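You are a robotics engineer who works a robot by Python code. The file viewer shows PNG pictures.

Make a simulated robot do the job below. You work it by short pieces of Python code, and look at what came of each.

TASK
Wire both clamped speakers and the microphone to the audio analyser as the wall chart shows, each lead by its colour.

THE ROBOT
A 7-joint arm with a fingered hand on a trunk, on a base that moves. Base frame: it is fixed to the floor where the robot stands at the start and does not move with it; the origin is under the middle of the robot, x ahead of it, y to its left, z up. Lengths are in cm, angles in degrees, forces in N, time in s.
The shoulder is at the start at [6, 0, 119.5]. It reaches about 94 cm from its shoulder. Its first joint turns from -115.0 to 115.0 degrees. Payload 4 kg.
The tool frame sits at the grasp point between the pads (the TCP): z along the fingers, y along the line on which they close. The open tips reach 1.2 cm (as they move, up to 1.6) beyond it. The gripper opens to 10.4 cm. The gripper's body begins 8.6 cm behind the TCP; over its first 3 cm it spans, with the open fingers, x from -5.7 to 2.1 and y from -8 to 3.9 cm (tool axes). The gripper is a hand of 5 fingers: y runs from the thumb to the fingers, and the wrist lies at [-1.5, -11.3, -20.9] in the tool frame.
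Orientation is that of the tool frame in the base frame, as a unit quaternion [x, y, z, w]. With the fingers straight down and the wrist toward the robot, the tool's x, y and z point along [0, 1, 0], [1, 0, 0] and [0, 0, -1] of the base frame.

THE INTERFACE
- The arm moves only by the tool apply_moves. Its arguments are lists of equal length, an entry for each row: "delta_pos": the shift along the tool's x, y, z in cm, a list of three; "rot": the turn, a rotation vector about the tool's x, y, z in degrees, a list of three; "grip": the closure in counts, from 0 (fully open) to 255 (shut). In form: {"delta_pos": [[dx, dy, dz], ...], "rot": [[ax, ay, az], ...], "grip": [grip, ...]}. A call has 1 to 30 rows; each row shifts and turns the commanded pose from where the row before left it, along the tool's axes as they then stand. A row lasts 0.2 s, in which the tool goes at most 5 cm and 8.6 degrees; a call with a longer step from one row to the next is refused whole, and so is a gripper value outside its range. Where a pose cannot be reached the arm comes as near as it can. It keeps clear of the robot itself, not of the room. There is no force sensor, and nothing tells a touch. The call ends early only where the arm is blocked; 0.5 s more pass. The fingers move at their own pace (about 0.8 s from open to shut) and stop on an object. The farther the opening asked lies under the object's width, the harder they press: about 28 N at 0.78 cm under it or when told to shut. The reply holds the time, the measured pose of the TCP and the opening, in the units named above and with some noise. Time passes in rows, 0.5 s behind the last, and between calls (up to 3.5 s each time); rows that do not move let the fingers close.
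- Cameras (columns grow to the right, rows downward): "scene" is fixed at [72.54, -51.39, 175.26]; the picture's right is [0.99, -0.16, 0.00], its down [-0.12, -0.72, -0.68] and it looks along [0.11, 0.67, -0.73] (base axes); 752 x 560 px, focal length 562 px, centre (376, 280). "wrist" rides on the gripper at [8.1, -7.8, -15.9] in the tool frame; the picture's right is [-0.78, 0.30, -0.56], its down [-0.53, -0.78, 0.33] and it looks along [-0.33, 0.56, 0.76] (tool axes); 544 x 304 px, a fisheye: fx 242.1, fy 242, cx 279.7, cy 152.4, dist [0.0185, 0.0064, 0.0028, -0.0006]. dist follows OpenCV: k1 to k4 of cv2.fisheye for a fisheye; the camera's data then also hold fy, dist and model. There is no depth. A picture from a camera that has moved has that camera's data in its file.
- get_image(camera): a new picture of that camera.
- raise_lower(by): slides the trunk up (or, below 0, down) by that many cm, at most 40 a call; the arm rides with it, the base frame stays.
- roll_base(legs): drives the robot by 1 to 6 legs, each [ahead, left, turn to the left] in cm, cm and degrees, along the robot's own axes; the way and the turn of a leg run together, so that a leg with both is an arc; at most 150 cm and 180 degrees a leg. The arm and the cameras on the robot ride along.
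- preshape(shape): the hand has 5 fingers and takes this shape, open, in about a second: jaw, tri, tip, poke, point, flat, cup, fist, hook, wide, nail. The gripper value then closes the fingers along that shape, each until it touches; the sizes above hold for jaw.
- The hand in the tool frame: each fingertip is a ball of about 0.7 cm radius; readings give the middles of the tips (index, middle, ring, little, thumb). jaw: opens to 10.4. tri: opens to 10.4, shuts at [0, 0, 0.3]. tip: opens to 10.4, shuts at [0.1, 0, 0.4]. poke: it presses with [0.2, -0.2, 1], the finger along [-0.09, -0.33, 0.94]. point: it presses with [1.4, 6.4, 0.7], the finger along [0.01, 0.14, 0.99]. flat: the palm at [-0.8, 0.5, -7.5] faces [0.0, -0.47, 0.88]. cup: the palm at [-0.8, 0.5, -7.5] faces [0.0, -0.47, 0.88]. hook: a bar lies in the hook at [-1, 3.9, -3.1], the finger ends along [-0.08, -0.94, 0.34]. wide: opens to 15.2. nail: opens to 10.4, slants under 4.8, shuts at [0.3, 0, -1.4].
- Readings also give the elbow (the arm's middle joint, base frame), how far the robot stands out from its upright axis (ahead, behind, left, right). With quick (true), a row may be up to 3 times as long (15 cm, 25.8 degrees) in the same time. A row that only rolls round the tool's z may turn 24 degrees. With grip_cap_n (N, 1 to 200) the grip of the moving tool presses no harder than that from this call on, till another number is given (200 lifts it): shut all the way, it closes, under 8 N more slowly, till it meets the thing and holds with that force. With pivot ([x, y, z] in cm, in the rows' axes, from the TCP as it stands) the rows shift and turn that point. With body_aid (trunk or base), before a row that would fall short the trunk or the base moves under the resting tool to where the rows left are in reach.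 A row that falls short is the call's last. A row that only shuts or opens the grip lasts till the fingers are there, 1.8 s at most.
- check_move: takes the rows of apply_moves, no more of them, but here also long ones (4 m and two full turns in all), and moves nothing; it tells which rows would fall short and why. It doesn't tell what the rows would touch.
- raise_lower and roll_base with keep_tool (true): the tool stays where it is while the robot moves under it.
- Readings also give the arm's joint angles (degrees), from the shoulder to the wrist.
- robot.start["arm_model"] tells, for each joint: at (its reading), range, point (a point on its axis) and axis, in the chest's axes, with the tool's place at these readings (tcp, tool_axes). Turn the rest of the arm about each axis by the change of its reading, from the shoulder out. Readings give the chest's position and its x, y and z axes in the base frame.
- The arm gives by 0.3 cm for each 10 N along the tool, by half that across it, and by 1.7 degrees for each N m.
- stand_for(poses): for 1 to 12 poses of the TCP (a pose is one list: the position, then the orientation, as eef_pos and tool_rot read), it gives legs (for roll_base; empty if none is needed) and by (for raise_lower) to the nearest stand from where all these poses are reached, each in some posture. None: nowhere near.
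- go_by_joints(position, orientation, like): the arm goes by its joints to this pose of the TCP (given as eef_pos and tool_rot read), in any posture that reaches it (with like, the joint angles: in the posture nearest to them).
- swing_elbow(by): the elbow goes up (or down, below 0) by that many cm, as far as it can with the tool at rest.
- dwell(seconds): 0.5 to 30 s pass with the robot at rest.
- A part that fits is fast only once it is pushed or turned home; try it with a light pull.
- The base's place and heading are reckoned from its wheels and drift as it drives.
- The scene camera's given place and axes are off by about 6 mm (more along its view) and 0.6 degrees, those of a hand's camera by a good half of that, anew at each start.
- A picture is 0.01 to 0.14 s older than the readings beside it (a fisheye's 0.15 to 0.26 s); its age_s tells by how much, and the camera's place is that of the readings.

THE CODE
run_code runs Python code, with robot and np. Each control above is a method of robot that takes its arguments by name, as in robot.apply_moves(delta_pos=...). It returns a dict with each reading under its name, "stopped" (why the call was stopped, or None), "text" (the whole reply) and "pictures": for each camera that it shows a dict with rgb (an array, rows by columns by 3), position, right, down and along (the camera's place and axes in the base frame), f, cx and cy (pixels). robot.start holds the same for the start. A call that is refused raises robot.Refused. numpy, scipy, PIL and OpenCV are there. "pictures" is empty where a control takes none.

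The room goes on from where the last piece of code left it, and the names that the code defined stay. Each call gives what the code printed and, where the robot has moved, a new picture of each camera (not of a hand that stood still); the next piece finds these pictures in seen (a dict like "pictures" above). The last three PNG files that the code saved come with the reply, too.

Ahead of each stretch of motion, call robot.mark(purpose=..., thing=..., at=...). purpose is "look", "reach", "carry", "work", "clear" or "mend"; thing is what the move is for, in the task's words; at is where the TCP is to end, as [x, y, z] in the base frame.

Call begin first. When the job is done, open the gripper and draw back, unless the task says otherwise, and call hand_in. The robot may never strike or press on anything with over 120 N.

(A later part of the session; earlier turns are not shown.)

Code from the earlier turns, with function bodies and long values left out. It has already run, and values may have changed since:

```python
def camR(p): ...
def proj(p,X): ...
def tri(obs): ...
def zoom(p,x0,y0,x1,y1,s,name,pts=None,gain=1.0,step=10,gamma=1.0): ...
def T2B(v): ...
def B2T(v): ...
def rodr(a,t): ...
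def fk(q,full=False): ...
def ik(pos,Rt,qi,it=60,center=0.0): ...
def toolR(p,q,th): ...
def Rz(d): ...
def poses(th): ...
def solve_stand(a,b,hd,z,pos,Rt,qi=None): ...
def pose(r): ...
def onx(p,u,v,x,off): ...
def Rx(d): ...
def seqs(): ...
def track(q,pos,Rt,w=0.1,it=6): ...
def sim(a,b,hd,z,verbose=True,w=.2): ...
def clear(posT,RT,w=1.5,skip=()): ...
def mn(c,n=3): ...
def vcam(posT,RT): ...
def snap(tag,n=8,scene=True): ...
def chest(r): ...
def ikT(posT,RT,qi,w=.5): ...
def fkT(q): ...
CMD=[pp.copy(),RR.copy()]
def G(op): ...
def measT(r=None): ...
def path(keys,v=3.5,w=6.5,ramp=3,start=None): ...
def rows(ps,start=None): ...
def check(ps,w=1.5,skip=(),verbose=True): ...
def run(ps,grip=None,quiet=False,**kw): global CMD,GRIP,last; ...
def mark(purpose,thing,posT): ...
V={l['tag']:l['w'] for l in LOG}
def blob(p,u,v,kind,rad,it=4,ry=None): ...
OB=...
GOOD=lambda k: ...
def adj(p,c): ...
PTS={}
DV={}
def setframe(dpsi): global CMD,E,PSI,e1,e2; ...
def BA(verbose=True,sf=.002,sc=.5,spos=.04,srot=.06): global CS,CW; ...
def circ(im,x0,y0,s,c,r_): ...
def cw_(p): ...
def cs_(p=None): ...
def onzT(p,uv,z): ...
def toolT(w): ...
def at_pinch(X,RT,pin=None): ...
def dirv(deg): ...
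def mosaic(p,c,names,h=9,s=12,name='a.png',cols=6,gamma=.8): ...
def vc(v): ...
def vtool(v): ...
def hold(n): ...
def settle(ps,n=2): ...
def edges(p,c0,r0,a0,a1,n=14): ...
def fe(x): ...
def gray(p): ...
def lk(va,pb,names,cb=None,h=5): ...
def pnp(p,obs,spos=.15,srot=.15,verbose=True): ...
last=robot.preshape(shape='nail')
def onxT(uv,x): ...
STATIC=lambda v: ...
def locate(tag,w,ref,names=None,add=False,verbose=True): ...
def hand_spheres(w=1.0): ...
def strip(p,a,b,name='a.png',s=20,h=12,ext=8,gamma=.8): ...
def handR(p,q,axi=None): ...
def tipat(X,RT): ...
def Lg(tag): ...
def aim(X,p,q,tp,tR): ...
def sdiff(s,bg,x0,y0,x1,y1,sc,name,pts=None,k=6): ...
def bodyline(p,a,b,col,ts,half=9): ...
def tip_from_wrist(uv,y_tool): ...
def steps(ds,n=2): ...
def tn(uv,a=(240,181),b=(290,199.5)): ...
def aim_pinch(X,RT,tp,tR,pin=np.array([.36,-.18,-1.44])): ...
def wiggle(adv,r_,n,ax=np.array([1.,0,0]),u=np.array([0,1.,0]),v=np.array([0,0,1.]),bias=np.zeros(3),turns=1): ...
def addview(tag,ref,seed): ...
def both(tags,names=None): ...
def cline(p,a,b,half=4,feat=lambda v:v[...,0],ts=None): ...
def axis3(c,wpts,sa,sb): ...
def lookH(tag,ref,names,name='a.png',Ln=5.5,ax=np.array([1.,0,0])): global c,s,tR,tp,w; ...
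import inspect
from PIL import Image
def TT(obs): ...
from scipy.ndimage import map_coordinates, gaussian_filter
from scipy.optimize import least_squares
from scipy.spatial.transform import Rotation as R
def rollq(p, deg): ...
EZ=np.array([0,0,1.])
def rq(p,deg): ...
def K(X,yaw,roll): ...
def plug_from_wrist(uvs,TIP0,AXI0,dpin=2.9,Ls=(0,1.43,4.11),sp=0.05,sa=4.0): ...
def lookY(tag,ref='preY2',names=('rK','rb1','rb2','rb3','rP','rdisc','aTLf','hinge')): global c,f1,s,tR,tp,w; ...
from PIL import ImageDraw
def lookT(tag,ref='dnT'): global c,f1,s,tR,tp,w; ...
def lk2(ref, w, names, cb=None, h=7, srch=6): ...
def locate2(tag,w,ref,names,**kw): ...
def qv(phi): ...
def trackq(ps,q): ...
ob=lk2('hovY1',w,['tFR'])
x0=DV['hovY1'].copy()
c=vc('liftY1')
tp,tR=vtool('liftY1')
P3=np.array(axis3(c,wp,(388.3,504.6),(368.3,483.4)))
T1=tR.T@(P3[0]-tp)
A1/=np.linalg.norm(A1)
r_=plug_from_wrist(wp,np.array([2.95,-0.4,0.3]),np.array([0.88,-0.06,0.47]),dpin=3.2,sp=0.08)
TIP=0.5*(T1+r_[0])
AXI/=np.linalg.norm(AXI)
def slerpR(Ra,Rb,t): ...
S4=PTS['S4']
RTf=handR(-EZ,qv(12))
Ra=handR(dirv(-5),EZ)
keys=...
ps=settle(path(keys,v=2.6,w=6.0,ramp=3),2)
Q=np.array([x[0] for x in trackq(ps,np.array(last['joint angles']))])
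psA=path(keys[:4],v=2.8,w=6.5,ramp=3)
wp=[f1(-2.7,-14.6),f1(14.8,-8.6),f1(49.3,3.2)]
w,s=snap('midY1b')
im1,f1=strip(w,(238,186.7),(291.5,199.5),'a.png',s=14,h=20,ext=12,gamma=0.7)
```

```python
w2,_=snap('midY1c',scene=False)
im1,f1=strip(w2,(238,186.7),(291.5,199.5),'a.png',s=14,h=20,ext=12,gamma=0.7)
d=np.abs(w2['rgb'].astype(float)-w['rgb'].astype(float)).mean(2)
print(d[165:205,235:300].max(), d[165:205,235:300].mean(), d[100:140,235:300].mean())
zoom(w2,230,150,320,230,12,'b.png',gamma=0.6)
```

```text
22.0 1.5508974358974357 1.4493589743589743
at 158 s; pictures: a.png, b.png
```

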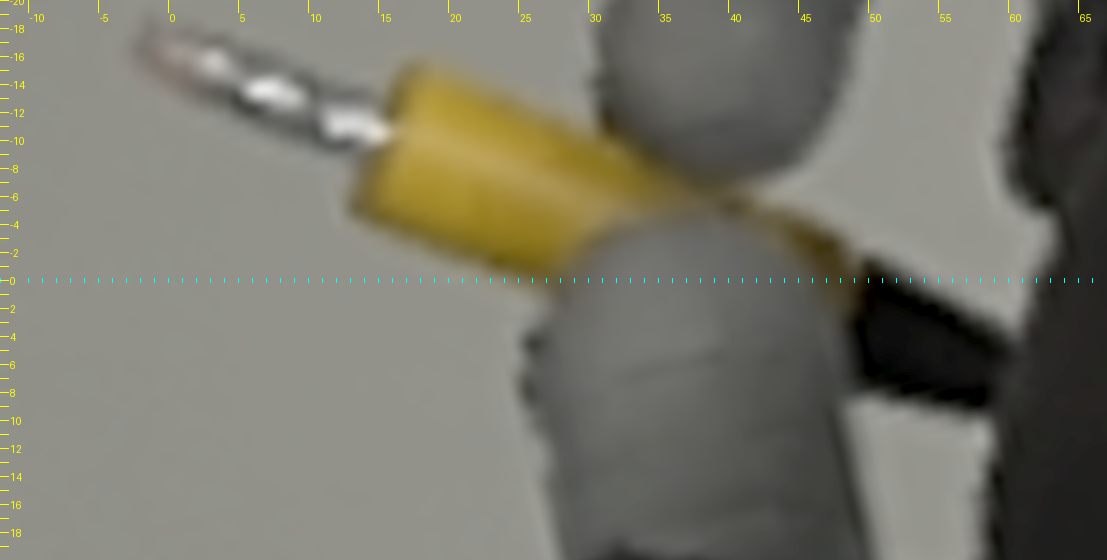

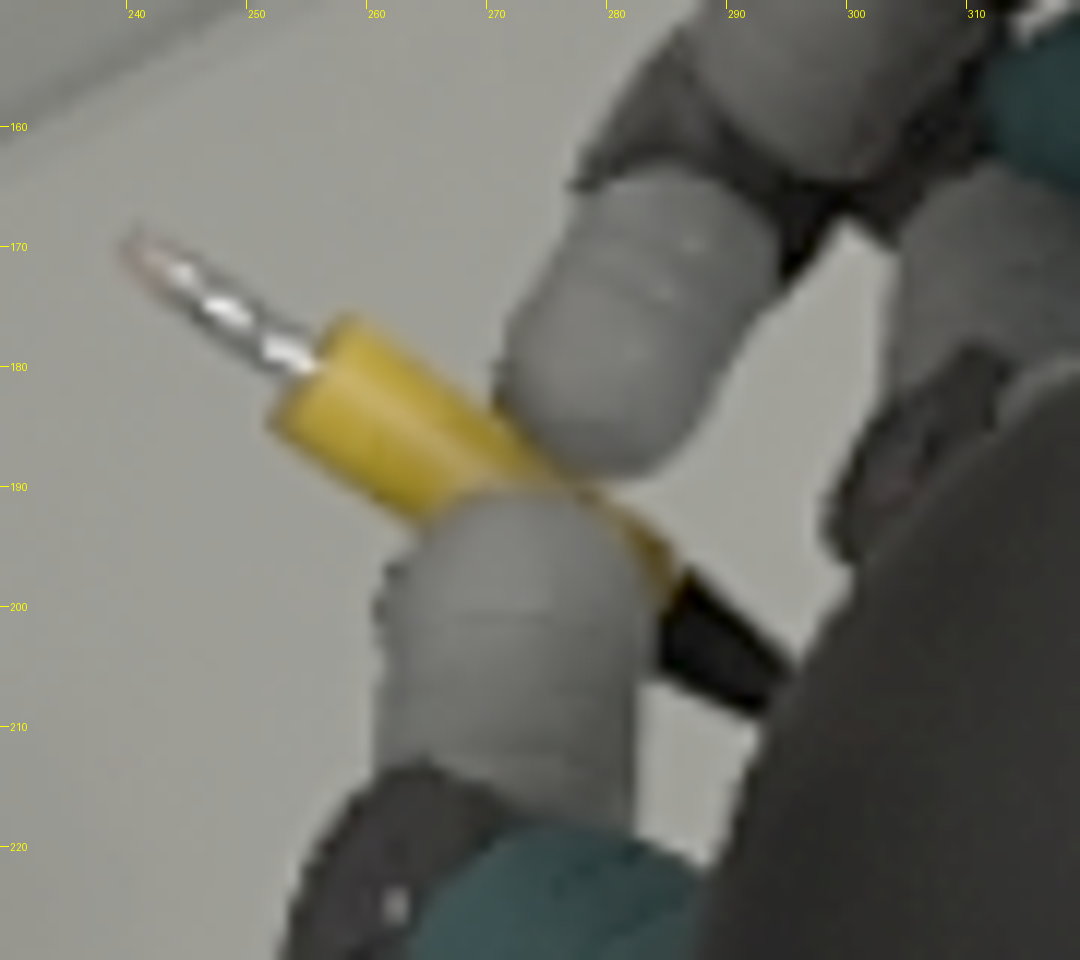

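```python
w=w2
cw=cw_(w)
SN=['S2','S3','S4','S5']
ob={}
for n in SN:
    u=proj(cw,T2B(PTS[n])); 
    A=w['rgb'].astype(float).mean(2)
    uu=u.copy()
    for it in range(4):
        x0,y0=int(round(uu[0])),int(round(uu[1])); r0={'S2':17,'S3':15,'S4':13,'S5':11}[n]
        yy,xx=np.mgrid[y0-r0:y0+r0+1,x0-r0:x0+r0+1]
        from scipy.ndimage import label, binary_fill_holes
        m=A[yy,xx]>0.5*(np.percentile(A[yy,xx],90)+np.percentile(A[yy,xx],10))
        lab,nn=label(m); 
        big=np.argmax(np.bincount(lab.ravel())[1:])+1; mm=binary_fill_holes(lab==big)
        uu=np.array([xx[mm].mean(),yy[mm].mean()])
    ob[n]=tuple(uu); print(n,u,uu)
V['midY1']=w; OB['midY1']=ob; DV['midY1']=pnp(w,ob); c=vc('midY1'); tp,tR=vtool('midY1'); print(tp-CMD[0])
im=mosaic(w,c,SN+['aTRf','aTRb','tdisc','tK','tP','mTR','mTRb','tBR'],h=14,s=8,name='a.png',cols=6)
wp=[f1(-2.2,-17.2),f1(14.8,-10.3),f1(49.2,3.6)]
r_=plug_from_wrist(wp,TIP,AXI,dpin=3.2,sp=0.12,sa=20); print(r_)
cs=cs_(s)
for L in (0,1.43,4.1,5.1): print(L,proj(cs,T2B(tp+tR@(r_[0]-L*r_[1]))))
print('axis world',tR@r_[1])
```

```text
S2 [24.61 81.36] [21.43 83.27]
S3 [80.14 95.89] [77.49 97.4 ]
S4 [125.74 107.92] [123.52 109.16]
S5 [161.98 117.55] [160.34 118.58]
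pnp 4 rms 0.05 [ 0.1  -0.15  0.18 -0.06  0.02  0.08] []
[-0.12 -0.13  0.05]
(array([ 3.17,  0.32, -0.25]), array([0.91, 0.25, 0.33]), array([ 0.14, -0.17, -0.01, -8.41,  7.19, 17.46]), array([-0.08, -0.12,  0.38,  0.35, -0.24, -0.25]))
0 [481.55 279.73]
1.43 [478.77 281.61]
4.1 [473.39 285.25]
5.1 [471.31 286.66]
axis world [ 0.86  0.24 -0.46]
at 158 s; pictures: a.png
```

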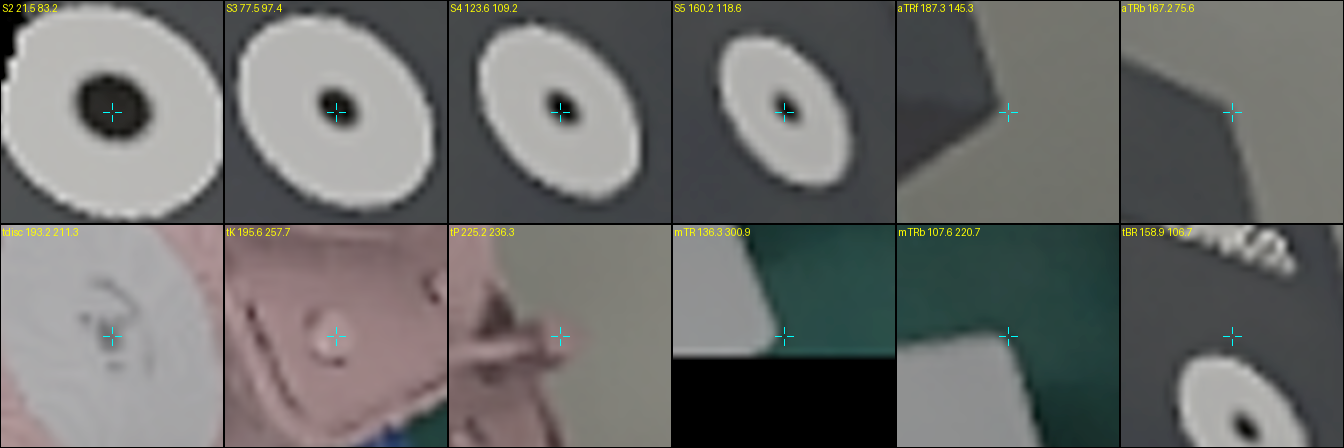

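```python
F=np.array(last['fingertips'])
pts={'idx':F[0],'th':F[4],'thIP':np.array([0.7,-3.4,-1.95]),'mid':F[1],'ring':F[2],'lit':F[3]}
im=zoom(s,450,265,500,300,22,'b.png',gamma=0.55,step=5)
for n,x in pts.items(): print(n,proj(cs,T2B(tp+tR@x)))
for nm,uw,us in [('rear',wp[2],(477.3,284.3)),('bootend',f1(61,8.0),(475,287.5)),('thIP',(263.5,225),(457.5,287.2)),('thtip',(272.5,200.3),(470.5,284.5))]:
    r2=tri([(c,*uw),(cs,*us)]); X=B2T(r2[0]); print(nm,X,r2[1],'tool',tR.T@(X-tp))
```

```text
idx [482.02 280.32]
th [471.95 283.84]
thIP [457.36 285.69]
mid [466.81 264.03]
ring [463.27 265.45]
lit [461.5  266.37]
rear [ 87.34 -45.61 107.69] [0.3, 0.3] tool [-0.64 -0.31 -1.47]
bootend [ 86.43 -46.   108.  ] [0.17, 0.17] tool [-1.64 -0.59 -1.61]
thIP [ 86.06 -43.05 106.25] [0.15, 0.15] tool [ 0.49 -3.29 -1.82]
thtip [ 87.46 -44.49 107.03] [0.08, 0.08] tool [ 0.35 -1.16 -1.53]
at 158 s; pictures: b.png
```

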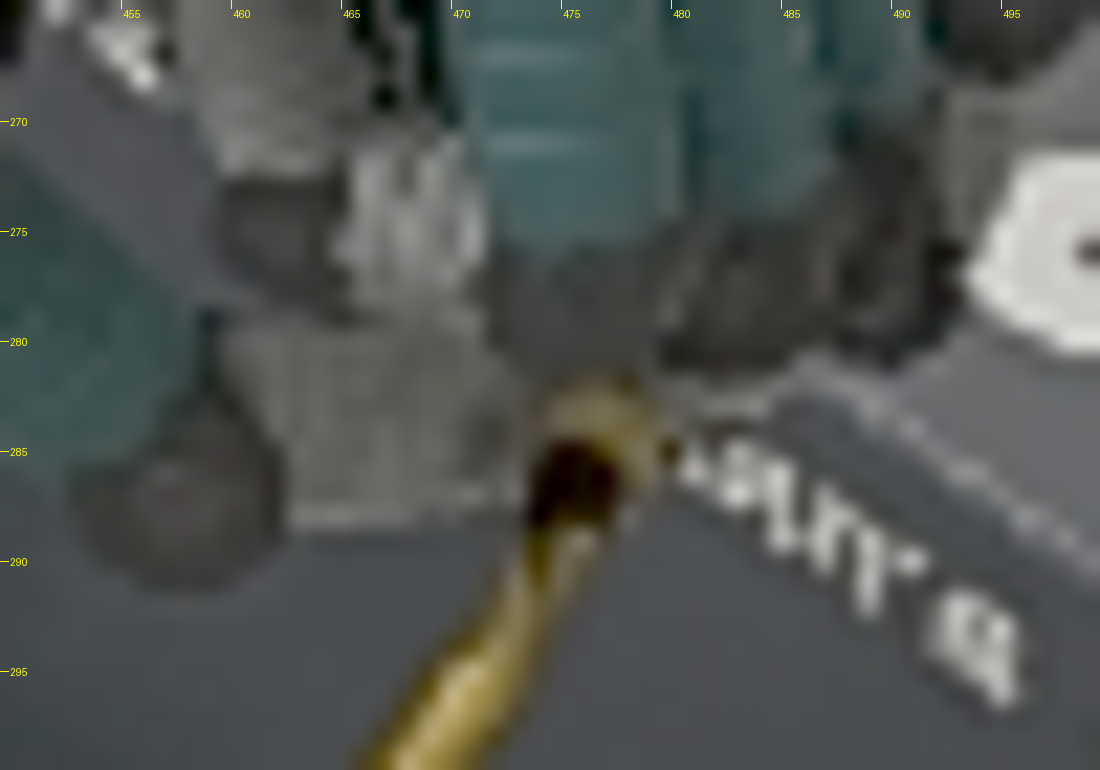

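```python
def plug_fit(c,tp,tR,wuv,cs,sobs,piv,dpin,Ls=(0,1.43,4.11),sp=0.15,A0=None,sa=25):
    # wuv: wrist px of tip, body front, body rear; sobs: list of (L,uv,sigma) seen in the scene
    A0=AXI if A0 is None else A0
    def un(x):
        ax=R.from_rotvec(np.radians(x[3:6])).apply(A0); return piv+x[:3]+dpin*ax,ax
    def f(x):
        t,ax=un(x)
        r=[(proj(c,T2B(tp+tR@(t-L*ax)))-np.array(u))/0.3 for L,u in zip(Ls,wuv)]
        r+=[(proj(cs,T2B(tp+tR@(t-L*ax)))-np.array(u))/sg for L,u,sg in sobs]
        return np.r_[np.ravel(r),x[:3]/sp,x[3:6]/sa]
    o=least_squares(f,np.zeros(6)); t,ax=un(o.x)
    return t,ax,o.x,o.fun
r_=plug_fit(c,tp,tR,wp,cs,[(4.11,(476.0,285.3),0.8),(5.1,(475.2,287.6),0.7)],np.array([0.2,-0.38,-1.15]),3.25); print(r_)
TIP,AXI=r_[0],r_[1]
for phi in (0,10,20,30):
    RTf=handR(-EZ,qv(phi))
    for dz in (3.5,0.5,-1.0,-1.45):
        k=tipat(S4+np.array([0,0,dz]),RTf); print(phi,dz,mn(clear(k[0],k[1],0.3)))
```

```text
(array([ 3.21,  0.26, -0.36]), array([0.95, 0.2 , 0.25]), array([-0.07, -0.  , -0.02, -6.63, 12.73, 15.1 ]), array([-0.6 , -0.34,  1.78,  1.38, -1.1 , -2.  , -1.52,  1.57, -2.82,  1.15, -0.48, -0.02, -0.12, -0.27,  0.51,  0.6 ]))
0 3.5 [('lid', 2.5), ('an', 4.7), ('refd', 5.9)]
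0 0.5 [('lid', 0.1), ('an', 2.2), ('refd', 2.9)]
0 -1.0 [('lid', -1.2), ('an', 0.7), ('refd', 1.4)]
0 -1.45 [('lid', -1.5), ('an', 0.2), ('refd', 1.0)]
10 3.5 [('lid', 3.5), ('an', 5.2), ('refd', 6.2)]
10 0.5 [('lid', 1.0), ('an', 2.2), ('refd', 3.3)]
10 -1.0 [('lid', 0.0), ('an', 0.7), ('refd', 2.0)]
10 -1.45 [('lid', -0.2), ('an', 0.2), ('refd', 1.6)]
20 3.5 [('lid', 4.9), ('an', 5.2), ('refd', 7.0)]
20 0.5 [('an', 2.2), ('lid', 2.9), ('refd', 4.5)]
20 -1.0 [('an', 0.7), ('lid', 2.1), ('refd', 3.4)]
20 -1.45 [('an', 0.2), ('lid', 1.9), ('refd', 3.1)]
30 3.5 [('an', 5.2), ('lid', 6.9), ('mic', 7.4)]
30 0.5 [('an', 2.2), ('mic', 4.4), ('lid', 5.3)]
30 -1.0 [('an', 0.7), ('mic', 2.9), ('lid', 4.8)]
30 -1.45 [('an', 0.2), ('mic', 2.5), ('lid', 4.6)]
at 158 s; pictures: none, as the robot has not moved
```

```python
RTf=handR(-EZ,qv(10))
keys=[tipat(np.array([96.5,-42.5,104.]),slerpR(CMD[1],RTf,0.55)),tipat(S4+np.array([0,0,4.2]),RTf)]
ps=settle(path(keys,v=1.6,w=5.5,ramp=3),2); check(ps)
run(ps,255,grip_cap_n=26)
w,s=snap('preS4a')
im1,f1=strip(w,(238,186.7),(291.5,199.5),'a.png',s=12,h=30,ext=14,gamma=0.7)
zoom(s,440,210,550,310,9,'b.png',gamma=0.65)
```

```text
18 rows [('lid', 2.2), ('an', 5.8), ('refd', 6.9), ('ref', 8.1)] every row is in reach
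fingertips at the last pose, as now bent (base frame): [[107.5, 20.5, 104.7], [104.5, 23.1, 107.1], [104.5, 23.4, 108.9], [104.4, 23.6, 110.2], [106.1, 19.4, 105.0]]
t 162.1 at [101.08 -42.46 104.78] err [-0.06  0.16 -0.08] [-0.09 -0.15  0.14] open 0.15 tips [0.63, 0.71, -1.31] [0.39, -0.98, -1.5] q [-1.0, 71.2, 11.2, 71.2, 53.8, -51.8, -129.4] trunk [34.21, -2.2, 129.71]
at 162 s; pictures: scene, wrist, a.png, b.png
```

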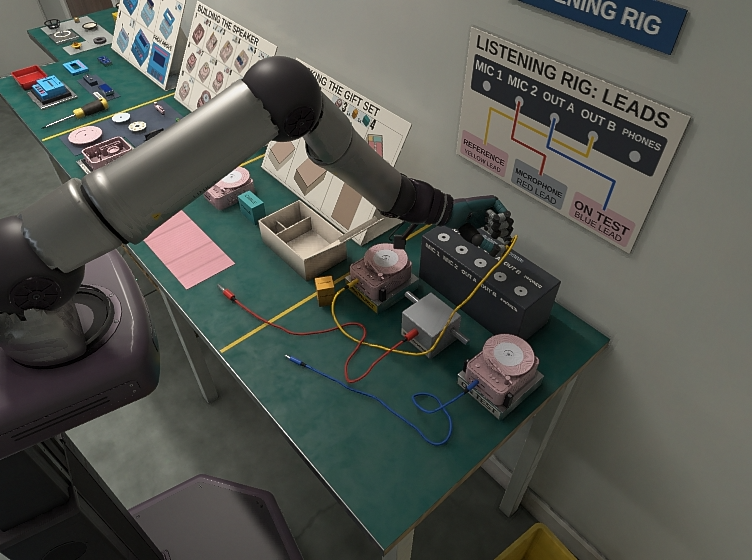

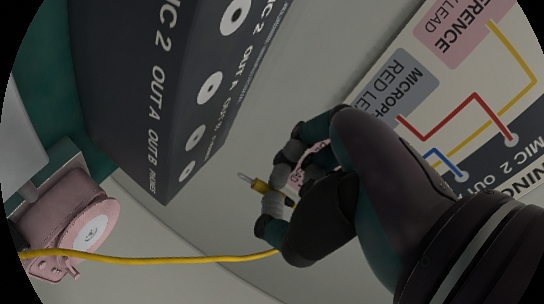

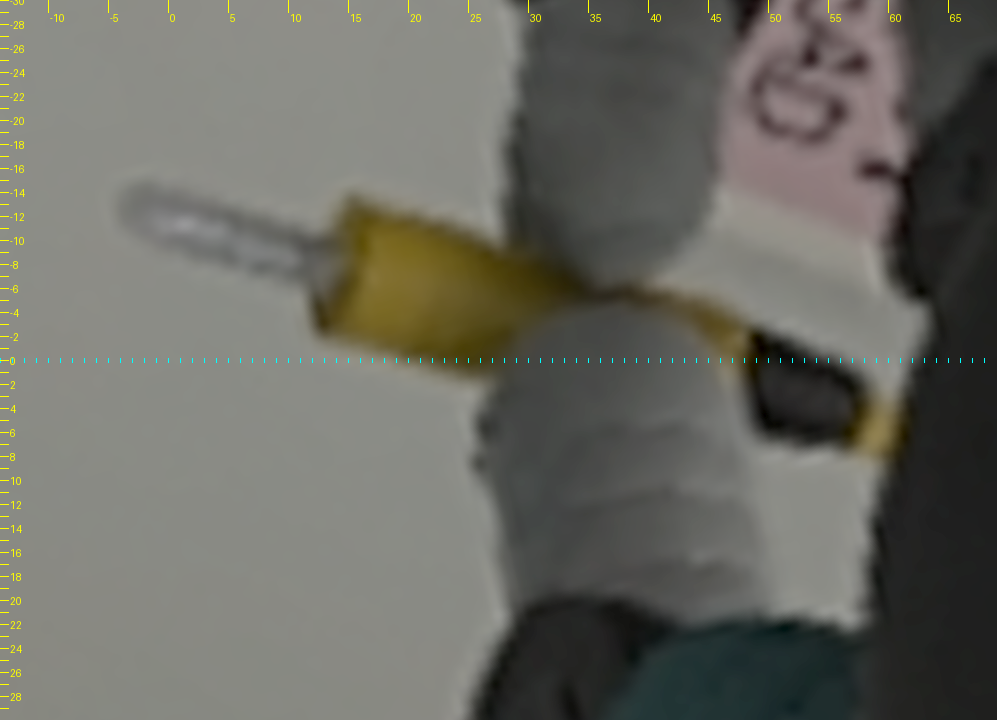

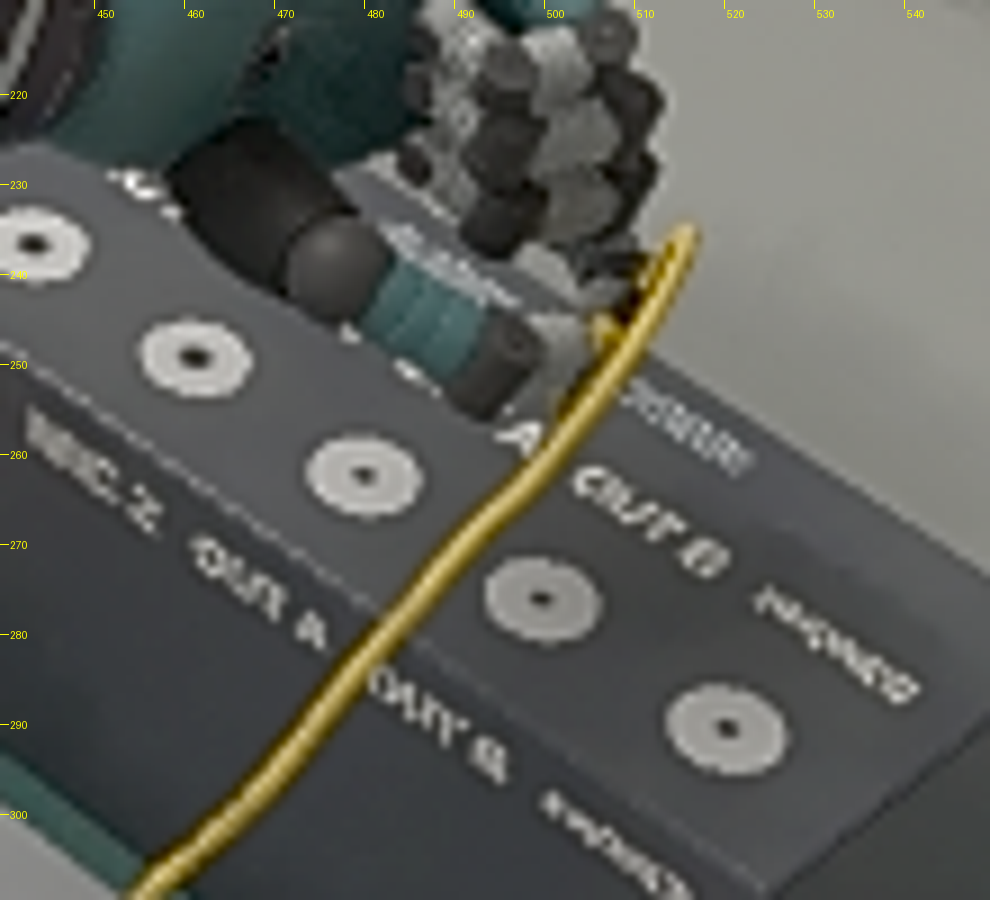

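```python
def rings(w,c,names):
    out={}
    A=w['rgb'].astype(float).mean(2)
    for n in names:
        X=PTS[n]; u=proj(c,T2B(X))
        ang=np.linspace(0,2*np.pi,48,endpoint=False)
        ring=np.array([proj(c,T2B(X+1.2*np.array([np.cos(a_),np.sin(a_),0]))) for a_ in ang])
        r0=int(np.abs(ring-u).max()+5)
        x0,y0=int(round(u[0])),int(round(u[1]))
        ya,yb,xa,xb=max(y0-r0,0),min(y0+r0,303),max(x0-r0,0),min(x0+r0,543)
        if ya>=yb or xa>=xb: continue
        yy,xx=np.mgrid[ya:yb+0.01:0.25,xa:xb+0.01:0.25]
        I=map_coordinates(A,[yy,xx],order=1)
        m=I>0.5*(np.percentile(I,97)+np.percentile(I,35))
        lab,nn=label(m)
        best=None
        for j in np.argsort(-np.bincount(lab.ravel())[1:])[:4]+1:
            mm=binary_fill_holes(lab==j); cc=np.array([xx[mm].mean(),yy[mm].mean()]); d=np.linalg.norm(cc-u)
            if mm.sum()>300 and (best is None or d<best[0]): best=(d,cc,mm.sum()/16)
        if best is None: continue
        # perspective: the centroid of the drawn ring is not the image of its centre
        import cv2
        M_=cv2.moments(ring.astype(np.float32)); cen=np.array([M_['m10'],M_['m01']])/M_['m00']
        out[n]=tuple(best[1]-(cen-u)); print(n,np.round(best[1]-cen,2),'area',round(best[2]),round(M_['m00']))
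    return out
cw=cw_(w)
ob=rings(w,cw,['S3','S4','S5'])
V['preS4a']=w; DV['preS4a']=pnp(w,ob); c=vc('preS4a')
im=mosaic(w,c,SN+['aTRf','aTRb','tdisc','tK','tP','mTRb','tBR','tb2'],h=14,s=8,name='a.png',cols=6)
zoom(s,490,228,525,268,24,'b.png',gamma=0.6,step=5)
zoom(w,230,160,305,220,14,'c.png',gamma=0.55,step=5)
```

```text
S3 [-3.58  0.47] area 424 408
S4 [-3.17  0.76] area 224 218
S5 [-2.75  0.91] area 128 122
pnp 3 rms 0.05 [ 0.16 -0.05  0.16  0.05  0.13 -0.02] []
at 162 s; pictures: a.png, b.png, c.png
```

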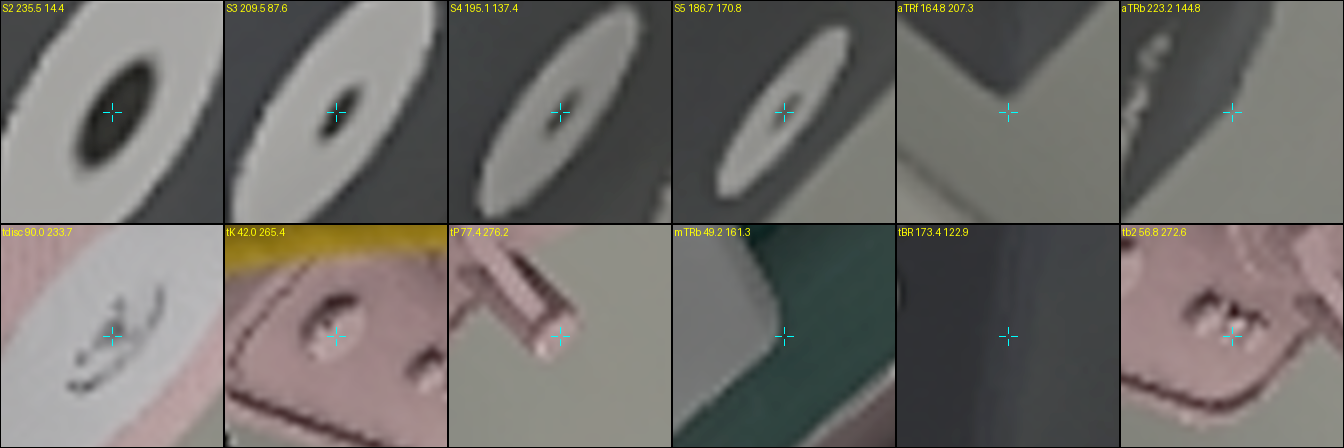

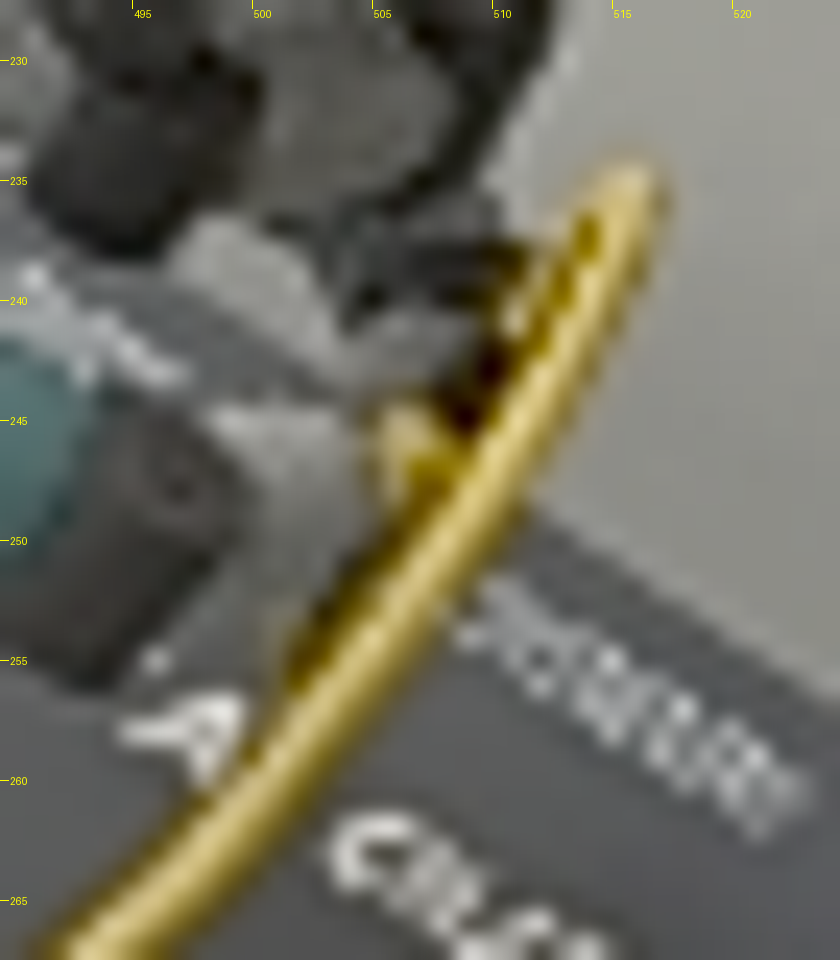

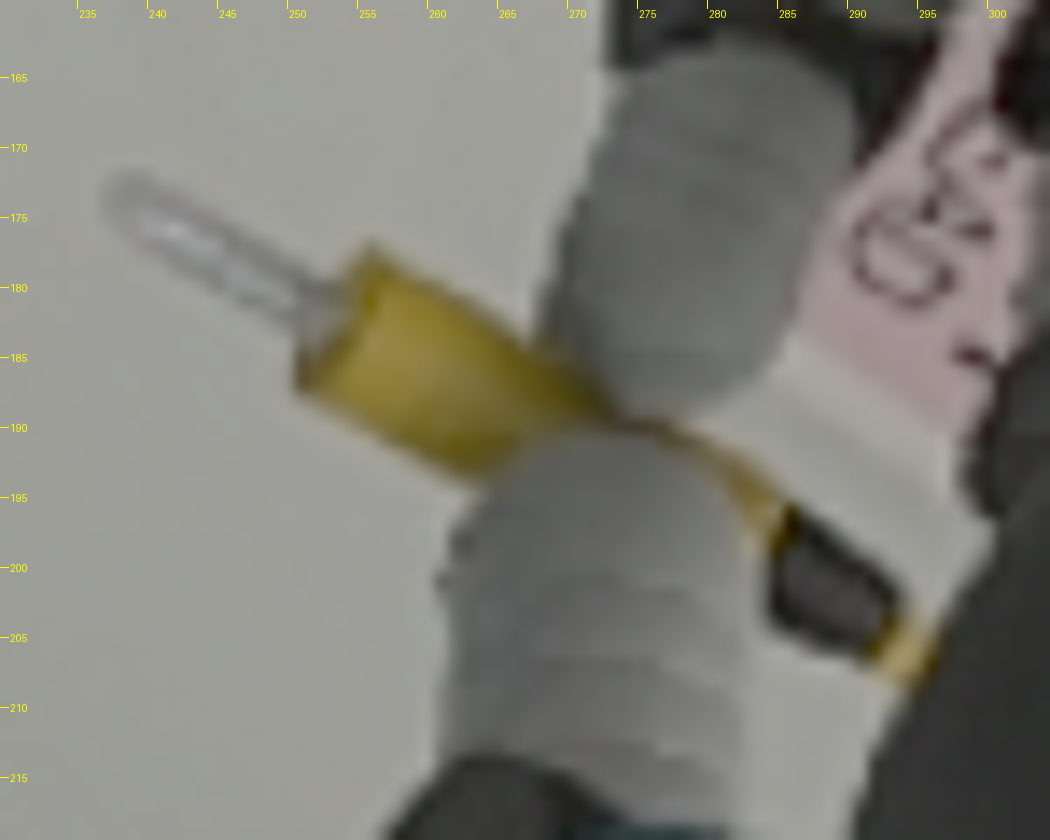

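```python
ob.update({'S2':(235.5+0.4,14.4+0.4),'tdisc':(90.2,233.2),'tP':(77.4-0.4,276.2-0.1),'tK':(42-0.5,265.4-0.3)})
OB['preS4a']=ob; DV['preS4a']=pnp(w,ob); c=vc('preS4a'); tp,tR=vtool('preS4a'); print(tp-CMD[0])
cs=cs_(s)
wp=[(236.9,172.6),(253.2,182.2),(283.5,199.8),(292.6,204.9)]
r_=plug_fit(c,tp,tR,wp,cs,[(1.43,(503.4,256.3),0.8),(4.11,(507.8,246.3),0.6),(5.1,(510.4,241.9),0.7)],np.array([0.25,-0.35,-1.15]),3.25,Ls=(0,1.43,4.11,5.1),sp=0.2); print(r_)
print('tip',tp+tR@r_[0],'axis',tR@r_[1],'rear',tp+tR@(r_[0]-4.11*r_[1]))
for L in (0,1.43,4.11,5.1): print(L,proj(cs,T2B(tp+tR@(r_[0]-L*r_[1]))))
r2=plug_fit(c,tp,tR,wp,cs,[],np.array([0.25,-0.35,-1.15]),3.25,Ls=(0,1.43,4.11,5.1),sp=0.12); print(r2)
print('vertical',proj(cs,T2B(S4+[0,0,4.2])),proj(cs,T2B(S4+[0,0,9.3])))
```

```text
pnp 7 rms 0.16 [ 0.14 -0.05  0.13  0.1   0.19 -0.12] []
[0.09 0.03 0.01]
(array([ 3.46, -0.35, -0.9 ]), array([1.  , 0.01, 0.05]), array([ -0.03,  -0.03,   0.08,   0.48,  11.51, -11.03]), array([-0.65, -0.46,  0.6 ,  0.61, -2.24, -1.13,  1.3 ,  1.08, -1.43, -1.33,  1.15, -2.63,  0.64, -1.65, -0.17, -0.14,  0.42,  0.02,  0.46, -0.44]))
tip [ 99.97 -41.07 101.88] axis [-0.22  0.16 -0.96] rear [100.87 -41.73 105.84]
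0 [499.02 260.69]
1.43 [502.26 255.23]
4.11 [508.49 244.72]
5.1 [510.85 240.75]
(array([ 3.49, -0.41, -1.03]), array([ 1.  , -0.  ,  0.03]), array([ -0.01,  -0.06,   0.01,   0.42,  12.58, -11.64]), array([-0.35, -0.32,  1.06,  0.76, -2.  , -1.28,  1.31,  0.75, -0.07, -0.47,  0.12,  0.02,  0.5 , -0.47]))
vertical [503.16 260.53] [507.75 240.26]
at 162 s; pictures: none, as the robot has not moved
```

```python
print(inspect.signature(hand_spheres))
HS=hand_spheres(0.3); print(type(HS)); 
Cn,Rr=(HS[0],HS[1]) if isinstance(HS,tuple) else (np.array(HS)[:,:3],np.array(HS)[:,3])
print(len(Cn)); print(np.c_[Cn,Rr][:80])
x0,y0,sc=380,170,6
zoom(s,x0,y0,540,300,sc,'a.png',gamma=0.65)
im=Image.open('a.png').convert('RGB'); d=ImageDraw.Draw(im)
for cc,r0 in zip(Cn,Rr):
    X=T2B(tp+tR@cc); u=proj(cs,X); rr=r0*cs['f']/((X-cs['position'])@cs['along'])
    d.ellipse([(u[0]-rr-x0)*sc,(u[1]-rr-y0)*sc,(u[0]+rr-x0)*sc,(u[1]+rr-y0)*sc],outline=(0,255,255))
im.save('a.png')
for nm,uw,us in [('MCP',(298,255),(477,239.5)),('thIP',(264,225),(495,249.5))]:
    r2=tri([(c,*uw),(cs,*us)]); X=B2T(r2[0]); print(nm,X,r2[1],'tool',tR.T@(X-tp))
```

```text
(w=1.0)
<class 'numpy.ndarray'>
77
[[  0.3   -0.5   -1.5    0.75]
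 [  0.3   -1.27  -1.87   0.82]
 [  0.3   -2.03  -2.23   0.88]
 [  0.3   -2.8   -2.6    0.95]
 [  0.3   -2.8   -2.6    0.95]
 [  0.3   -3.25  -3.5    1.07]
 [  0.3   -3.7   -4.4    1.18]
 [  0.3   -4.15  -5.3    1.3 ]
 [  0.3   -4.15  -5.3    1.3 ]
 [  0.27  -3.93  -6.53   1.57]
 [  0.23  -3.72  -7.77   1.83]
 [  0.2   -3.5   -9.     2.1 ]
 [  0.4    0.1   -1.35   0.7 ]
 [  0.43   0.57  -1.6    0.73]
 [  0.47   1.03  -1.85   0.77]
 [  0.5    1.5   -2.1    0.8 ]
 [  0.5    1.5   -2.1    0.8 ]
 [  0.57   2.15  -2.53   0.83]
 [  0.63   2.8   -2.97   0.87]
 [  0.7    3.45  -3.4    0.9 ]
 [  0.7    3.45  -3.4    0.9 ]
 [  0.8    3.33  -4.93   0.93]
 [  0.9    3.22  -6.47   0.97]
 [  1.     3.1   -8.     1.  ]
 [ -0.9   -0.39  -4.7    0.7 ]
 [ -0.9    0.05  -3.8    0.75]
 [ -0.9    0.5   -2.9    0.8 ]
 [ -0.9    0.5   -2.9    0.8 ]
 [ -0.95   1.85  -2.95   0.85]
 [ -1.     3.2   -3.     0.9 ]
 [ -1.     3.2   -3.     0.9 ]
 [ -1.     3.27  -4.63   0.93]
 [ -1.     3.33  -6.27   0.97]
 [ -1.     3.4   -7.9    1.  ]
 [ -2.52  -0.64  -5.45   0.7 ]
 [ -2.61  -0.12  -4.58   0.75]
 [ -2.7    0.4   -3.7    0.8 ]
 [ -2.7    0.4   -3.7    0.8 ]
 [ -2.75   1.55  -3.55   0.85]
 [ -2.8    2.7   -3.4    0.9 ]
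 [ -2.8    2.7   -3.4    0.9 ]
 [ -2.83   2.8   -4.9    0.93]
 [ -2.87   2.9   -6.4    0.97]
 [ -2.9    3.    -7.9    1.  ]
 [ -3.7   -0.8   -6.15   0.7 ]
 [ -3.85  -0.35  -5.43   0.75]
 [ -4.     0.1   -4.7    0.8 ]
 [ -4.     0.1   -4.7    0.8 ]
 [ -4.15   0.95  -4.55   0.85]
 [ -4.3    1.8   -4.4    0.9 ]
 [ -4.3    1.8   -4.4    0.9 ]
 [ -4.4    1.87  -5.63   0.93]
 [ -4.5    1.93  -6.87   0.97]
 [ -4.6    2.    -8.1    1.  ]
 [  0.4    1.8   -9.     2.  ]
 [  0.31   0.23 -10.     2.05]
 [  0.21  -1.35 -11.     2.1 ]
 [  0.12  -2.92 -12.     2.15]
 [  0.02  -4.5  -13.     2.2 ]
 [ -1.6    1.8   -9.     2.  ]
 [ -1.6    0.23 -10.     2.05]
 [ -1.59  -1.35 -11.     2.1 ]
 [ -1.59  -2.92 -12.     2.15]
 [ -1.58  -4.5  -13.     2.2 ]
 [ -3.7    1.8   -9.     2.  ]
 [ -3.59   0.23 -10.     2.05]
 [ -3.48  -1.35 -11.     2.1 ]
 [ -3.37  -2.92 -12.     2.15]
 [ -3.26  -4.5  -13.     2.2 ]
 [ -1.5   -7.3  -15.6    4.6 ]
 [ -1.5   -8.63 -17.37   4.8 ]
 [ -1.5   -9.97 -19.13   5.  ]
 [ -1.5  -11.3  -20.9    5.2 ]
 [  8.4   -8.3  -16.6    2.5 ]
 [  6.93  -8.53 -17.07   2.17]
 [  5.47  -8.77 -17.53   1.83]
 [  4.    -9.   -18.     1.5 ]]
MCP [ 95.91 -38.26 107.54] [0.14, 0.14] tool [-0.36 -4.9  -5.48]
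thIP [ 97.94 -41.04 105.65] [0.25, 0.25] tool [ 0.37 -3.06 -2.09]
at 162 s; pictures: a.png
```

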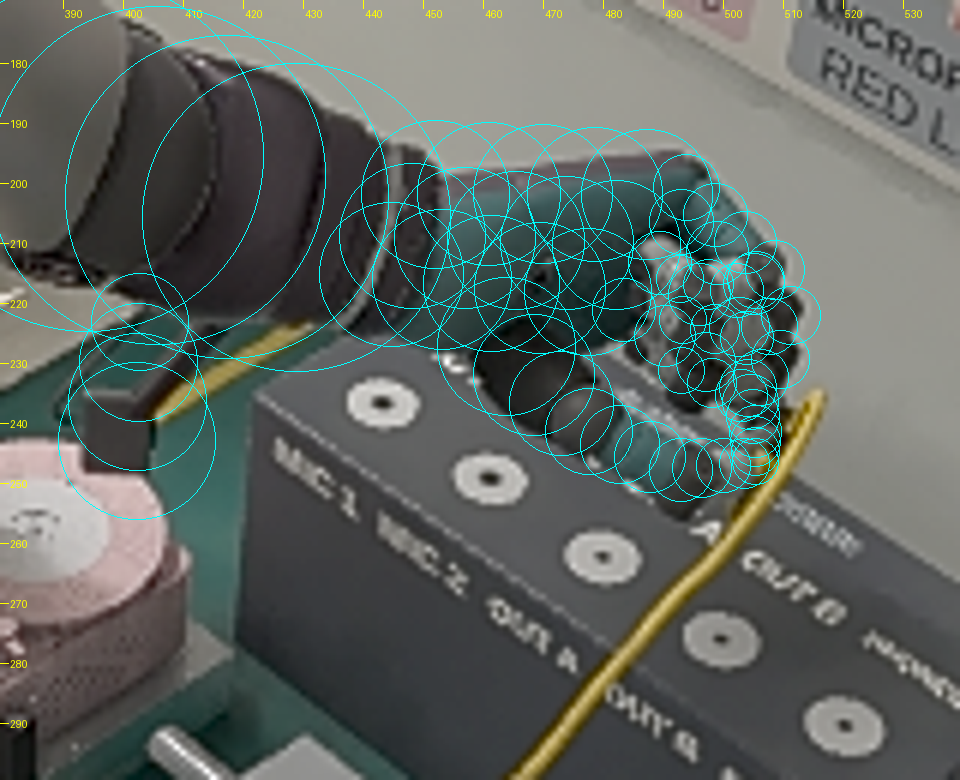

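```python
TIP=np.array([3.46,-0.33,-0.85]); AXI=np.array([1.,0.015,0.06]); AXI/=np.linalg.norm(AXI)
def chain(a,b,ra,rb,n=6): return [np.r_[np.array(a)+(np.array(b)-np.array(a))*t,ra+(rb-ra)*t] for t in np.linspace(0,1,n)]
TH=np.array(chain((0.39,-1.0,-1.5),(0.55,-3.3,-1.9),0.72,0.95)+chain((0.55,-3.3,-1.9),(-0.2,-4.9,-5.5),0.9,1.15)+chain((-0.2,-4.9,-5.5),(0,-4.0,-9),1.2,1.9))
SC=B2T(cs['position'])
def sight(k,X):
    HS=np.vstack([TH,hand_spheres(0.3)[12:]]); C=k[0]+HS[:,:3]@k[1].T
    d=SC-X; d/=np.linalg.norm(d); v=C-X; t=np.clip(v@d,0,None)
    return float((np.linalg.norm(v-t[:,None]*d,axis=1)-HS[:,3]).min())
for lean in (8,14,20,26):
    row=[]
    for phi in (0,5,10,15,20,30,40,50,60,70):
        RT_=toolR(-EZ,qv(phi),lean); k=tipat(S4+[0,0,0.5],RT_)
        X=k[0]+k[1]@TIP; X2=k[0]+k[1]@(TIP-1.2*AXI)
        cl=clear(k[0]-[0,0,0.5],k[1],0.3)
        row.append('%d:%.1f/%.1f(%.1f)'%(phi,sight(k,X),sight(k,X2),min(v for n,v in cl.items() if n!='an')))
    print(lean,' '.join(row))
```

```text
8 0:1.0/0.5(-3.4) 5:0.8/0.4(-2.4) 10:0.7/0.3(-1.2) 15:0.5/0.2(0.1) 20:0.3/0.0(1.5) 30:-0.2/-0.3(0.4) 40:-0.8/-0.6(0.3) 50:-0.7/-0.7(0.3) 60:-0.6/-0.4(0.5) 70:-0.3/-0.1(1.6)
14 0:0.7/0.3(-1.9) 5:0.6/0.2(-1.0) 10:0.4/0.1(0.0) 15:0.2/-0.0(1.2) 20:-0.0/-0.1(2.6) 30:-0.6/-0.5(2.1) 40:-0.8/-0.8(2.0) 50:-0.8/-0.5(2.0) 60:-0.7/-0.2(2.1) 70:-0.5/0.1(2.9)
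20 0:0.4/0.2(0.2) 5:0.3/0.1(0.9) 10:0.1/-0.1(1.9) 15:-0.1/-0.2(2.9) 20:-0.4/-0.3(4.2) 30:-0.8/-0.7(3.8) 40:-0.8/-0.7(3.7) 50:-0.9/-0.3(3.7) 60:-0.9/-0.2(3.8) 70:-1.0/-0.0(4.4)
26 0:0.1/-0.0(2.3) 5:-0.0/-0.1(3.0) 10:-0.2/-0.3(3.9) 15:-0.4/-0.4(4.9) 20:-0.7/-0.5(5.7) 30:-0.7/-0.8(5.5) 40:-0.6/-0.5(5.4) 50:-0.8/-0.4(5.4) 60:-1.1/-0.4(5.5) 70:-1.1/-0.6(6.0)
at 162 s; pictures: none, as the robot has not moved
```

```python
import cv2
def shift_of(wa,wb,uv,h=7):
    Ia=wa['rgb'].astype(np.float32).mean(2); Ib=wb['rgb'].astype(np.float32).mean(2)
    g=np.arange(-h,h+0.01,0.2); gx,gy=np.meshgrid(g,g); T=map_coordinates(Ia,[uv[1]+gy,uv[0]+gx],order=3).astype(np.float32)
    g=np.arange(-h-4,h+4.01,0.2); gx,gy=np.meshgrid(g,g); S=map_coordinates(Ib,[uv[1]+gy,uv[0]+gx],order=3).astype(np.float32)
    r=cv2.matchTemplate(S,T,cv2.TM_CCOEFF_NORMED); j,i=np.unravel_index(r.argmax(),r.shape); return np.array([i*0.2-4,j*0.2-4]),round(float(r.max()),2)
for i in range(3):
    w2,s2=snap('preS4a_%d'%i)
    r0=robot.get_image(camera='wrist')
    print(r0.get('t'),shift_of(w,w2,(240,174)),shift_of(w,w2,(254,182)),shift_of(w,w2,(290,203),5),shift_of(s,s2,(512,240)),shift_of(s,s2,(480,281)))
```

```text
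None (array([0., 0.]), 1.0) (array([0., 0.]), 1.0) (array([0., 0.]), 1.0) (array([0., 0.]), 1.0) (array([0., 0.]), 1.0)
None (array([0., 0.]), 1.0) (array([0., 0.]), 1.0) (array([0., 0.]), 1.0) (array([0., 0.]), 1.0) (array([0., 0.]), 1.0)
None (array([0., 0.]), 1.0) (array([0., 0.]), 1.0) (array([0., 0.]), 1.0) (array([0., 0.]), 1.0) (array([0., 0.]), 1.0)
at 162 s; pictures: none, as the robot has not moved
```

```python
_hs=hand_spheres
def hand_spheres(w=1.0):
    A=_hs(w).copy(); A[69:73,3]=[3.5,3.6,4.0,4.4]; A[73,:]=[8.2,-8.1,-16.4,2.0]
    return A
def vertR(phi,lean,tilt=0.):
    RT_=toolR(-EZ,qv(phi),lean)
    return R.from_rotvec(np.radians(tilt)*qv(phi)).as_matrix()@RT_
print('thumb dir z for +tilt',(vertR(10,12,6)@np.array([0,-1,0]))[2])
for phi,lean,tilt in [(10,10,6),(13,10,6),(13,8,8),(16,8,8),(16,6,8),(20,6,8),(20,8,4),(16,10,3)]:
    RT_=vertR(phi,lean,tilt); k=tipat(S4+[0,0,0.9],RT_); X=k[0]+k[1]@TIP
    print(phi,lean,tilt,'axis',RT_@AXI,'sight %.1f %.1f'%(sight(k,X),sight(k,k[0]+k[1]@(TIP-1.2*AXI))),'cam',k[0]+k[1]@np.array([8.1,-7.8,-15.9]),mn(clear(k[0],k[1],0.3)),mn(clear(k[0]-[0,0,1.5],k[1],0.3)))
```

```text
thumb dir z for +tilt 0.10452846326765348
10 10 6 axis [-0.11  0.1  -0.99] sight 0.7 0.3 cam [ 90.38 -27.47  97.39] [('lid', 0.5), ('an', 2.8), ('refd', 2.9)] [('lid', -0.2), ('an', 1.3), ('refd', 1.8)]
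13 10 6 axis [-0.11  0.09 -0.99] sight 0.6 0.2 cam [ 89.65 -28.03  97.39] [('lid', 1.1), ('an', 2.8), ('refd', 3.2)] [('lid', 0.5), ('an', 1.3), ('refd', 2.3)]
13 8 8 axis [-0.14  0.05 -0.99] sight 0.7 0.3 cam [ 89.56 -28.13  97.12] [('lid', 0.6), ('an', 2.6), ('refd', 3.1)] [('lid', 0.1), ('an', 1.1), ('refd', 2.2)]
16 8 8 axis [-0.14  0.04 -0.99] sight 0.6 0.2 cam [ 88.88 -28.72  97.12] [('lid', 1.3), ('an', 2.6), ('refd', 3.6)] [('lid', 0.9), ('an', 1.1), ('refd', 2.8)]
16 6 8 axis [-0.13  0.01 -0.99] sight 0.7 0.3 cam [ 88.83 -28.84  96.59] [('lid', 0.9), ('an', 2.6), ('refd', 3.3)] [('lid', 0.6), ('an', 1.1), ('refd', 2.7)]
20 6 8 axis [-0.13 -0.   -0.99] sight 0.5 0.2 cam [ 87.97 -29.69  96.59] [('lid', 1.9), ('an', 2.6), ('mic', 3.3)] [('an', 1.1), ('lid', 1.7), ('mic', 2.1)]
20 8 4 axis [-0.08  0.06 -1.  ] sight 0.3 0.1 cam [ 88.12 -29.53  96.59] [('lid', 2.3), ('an', 2.9), ('mic', 3.4)] [('an', 1.4), ('lid', 2.1), ('mic', 2.3)]
16 10 3 axis [-0.07  0.1  -0.99] sight 0.4 0.1 cam [ 89.03 -28.6   97.  ] [('lid', 1.7), ('an', 3.1), ('refd', 3.4)] [('lid', 1.3), ('an', 1.6), ('refd', 2.6)]
at 162 s; pictures: none, as the robot has not moved
```

```python
RT_=vertR(20,8,4)
k=aim_pinch(S4+np.array([0,0,0.9]),RT_,tp,tR,pin=TIP)
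km=tipat(S4+np.array([-0.2,0.1,2.6]),slerpR(CMD[1],k[1],0.7))
ps=settle(path([km,k],v=0.9,w=3.0,ramp=2),2); check(ps)
mark('carry','yellow lead, free plug, to OUT B',k[0])
run(ps,255)
w,s=snap('preS4b')
zoom(s,485,240,525,285,22,'b.png',gamma=0.6,step=5)
zoom(w,205,150,305,220,12,'c.png',gamma=0.55,step=5)
```

```text
9 rows [('lid', 2.3), ('an', 2.9), ('mic', 3.5), ('refd', 3.9)] every row is in reach
fingertips at the last pose, as now bent (base frame): [[107.6, 20.6, 101.3], [103.8, 22.5, 103.4], [103.4, 22.8, 105.2], [103.0, 22.9, 106.5], [106.4, 19.3, 101.7]]
t 164.1 at [101.52 -42.52 101.74] err [ 0.02  0.1  -0.08] [-0.27 -0.1   0.18] open 0.15 tips [0.63, 0.71, -1.31] [0.39, -0.98, -1.5] q [-0.5, 76.9, 6.6, 74.5, 29.7, -58.4, -108.0] trunk [34.21, -2.21, 129.71]
at 164 s; pictures: scene, wrist, b.png, c.png
```

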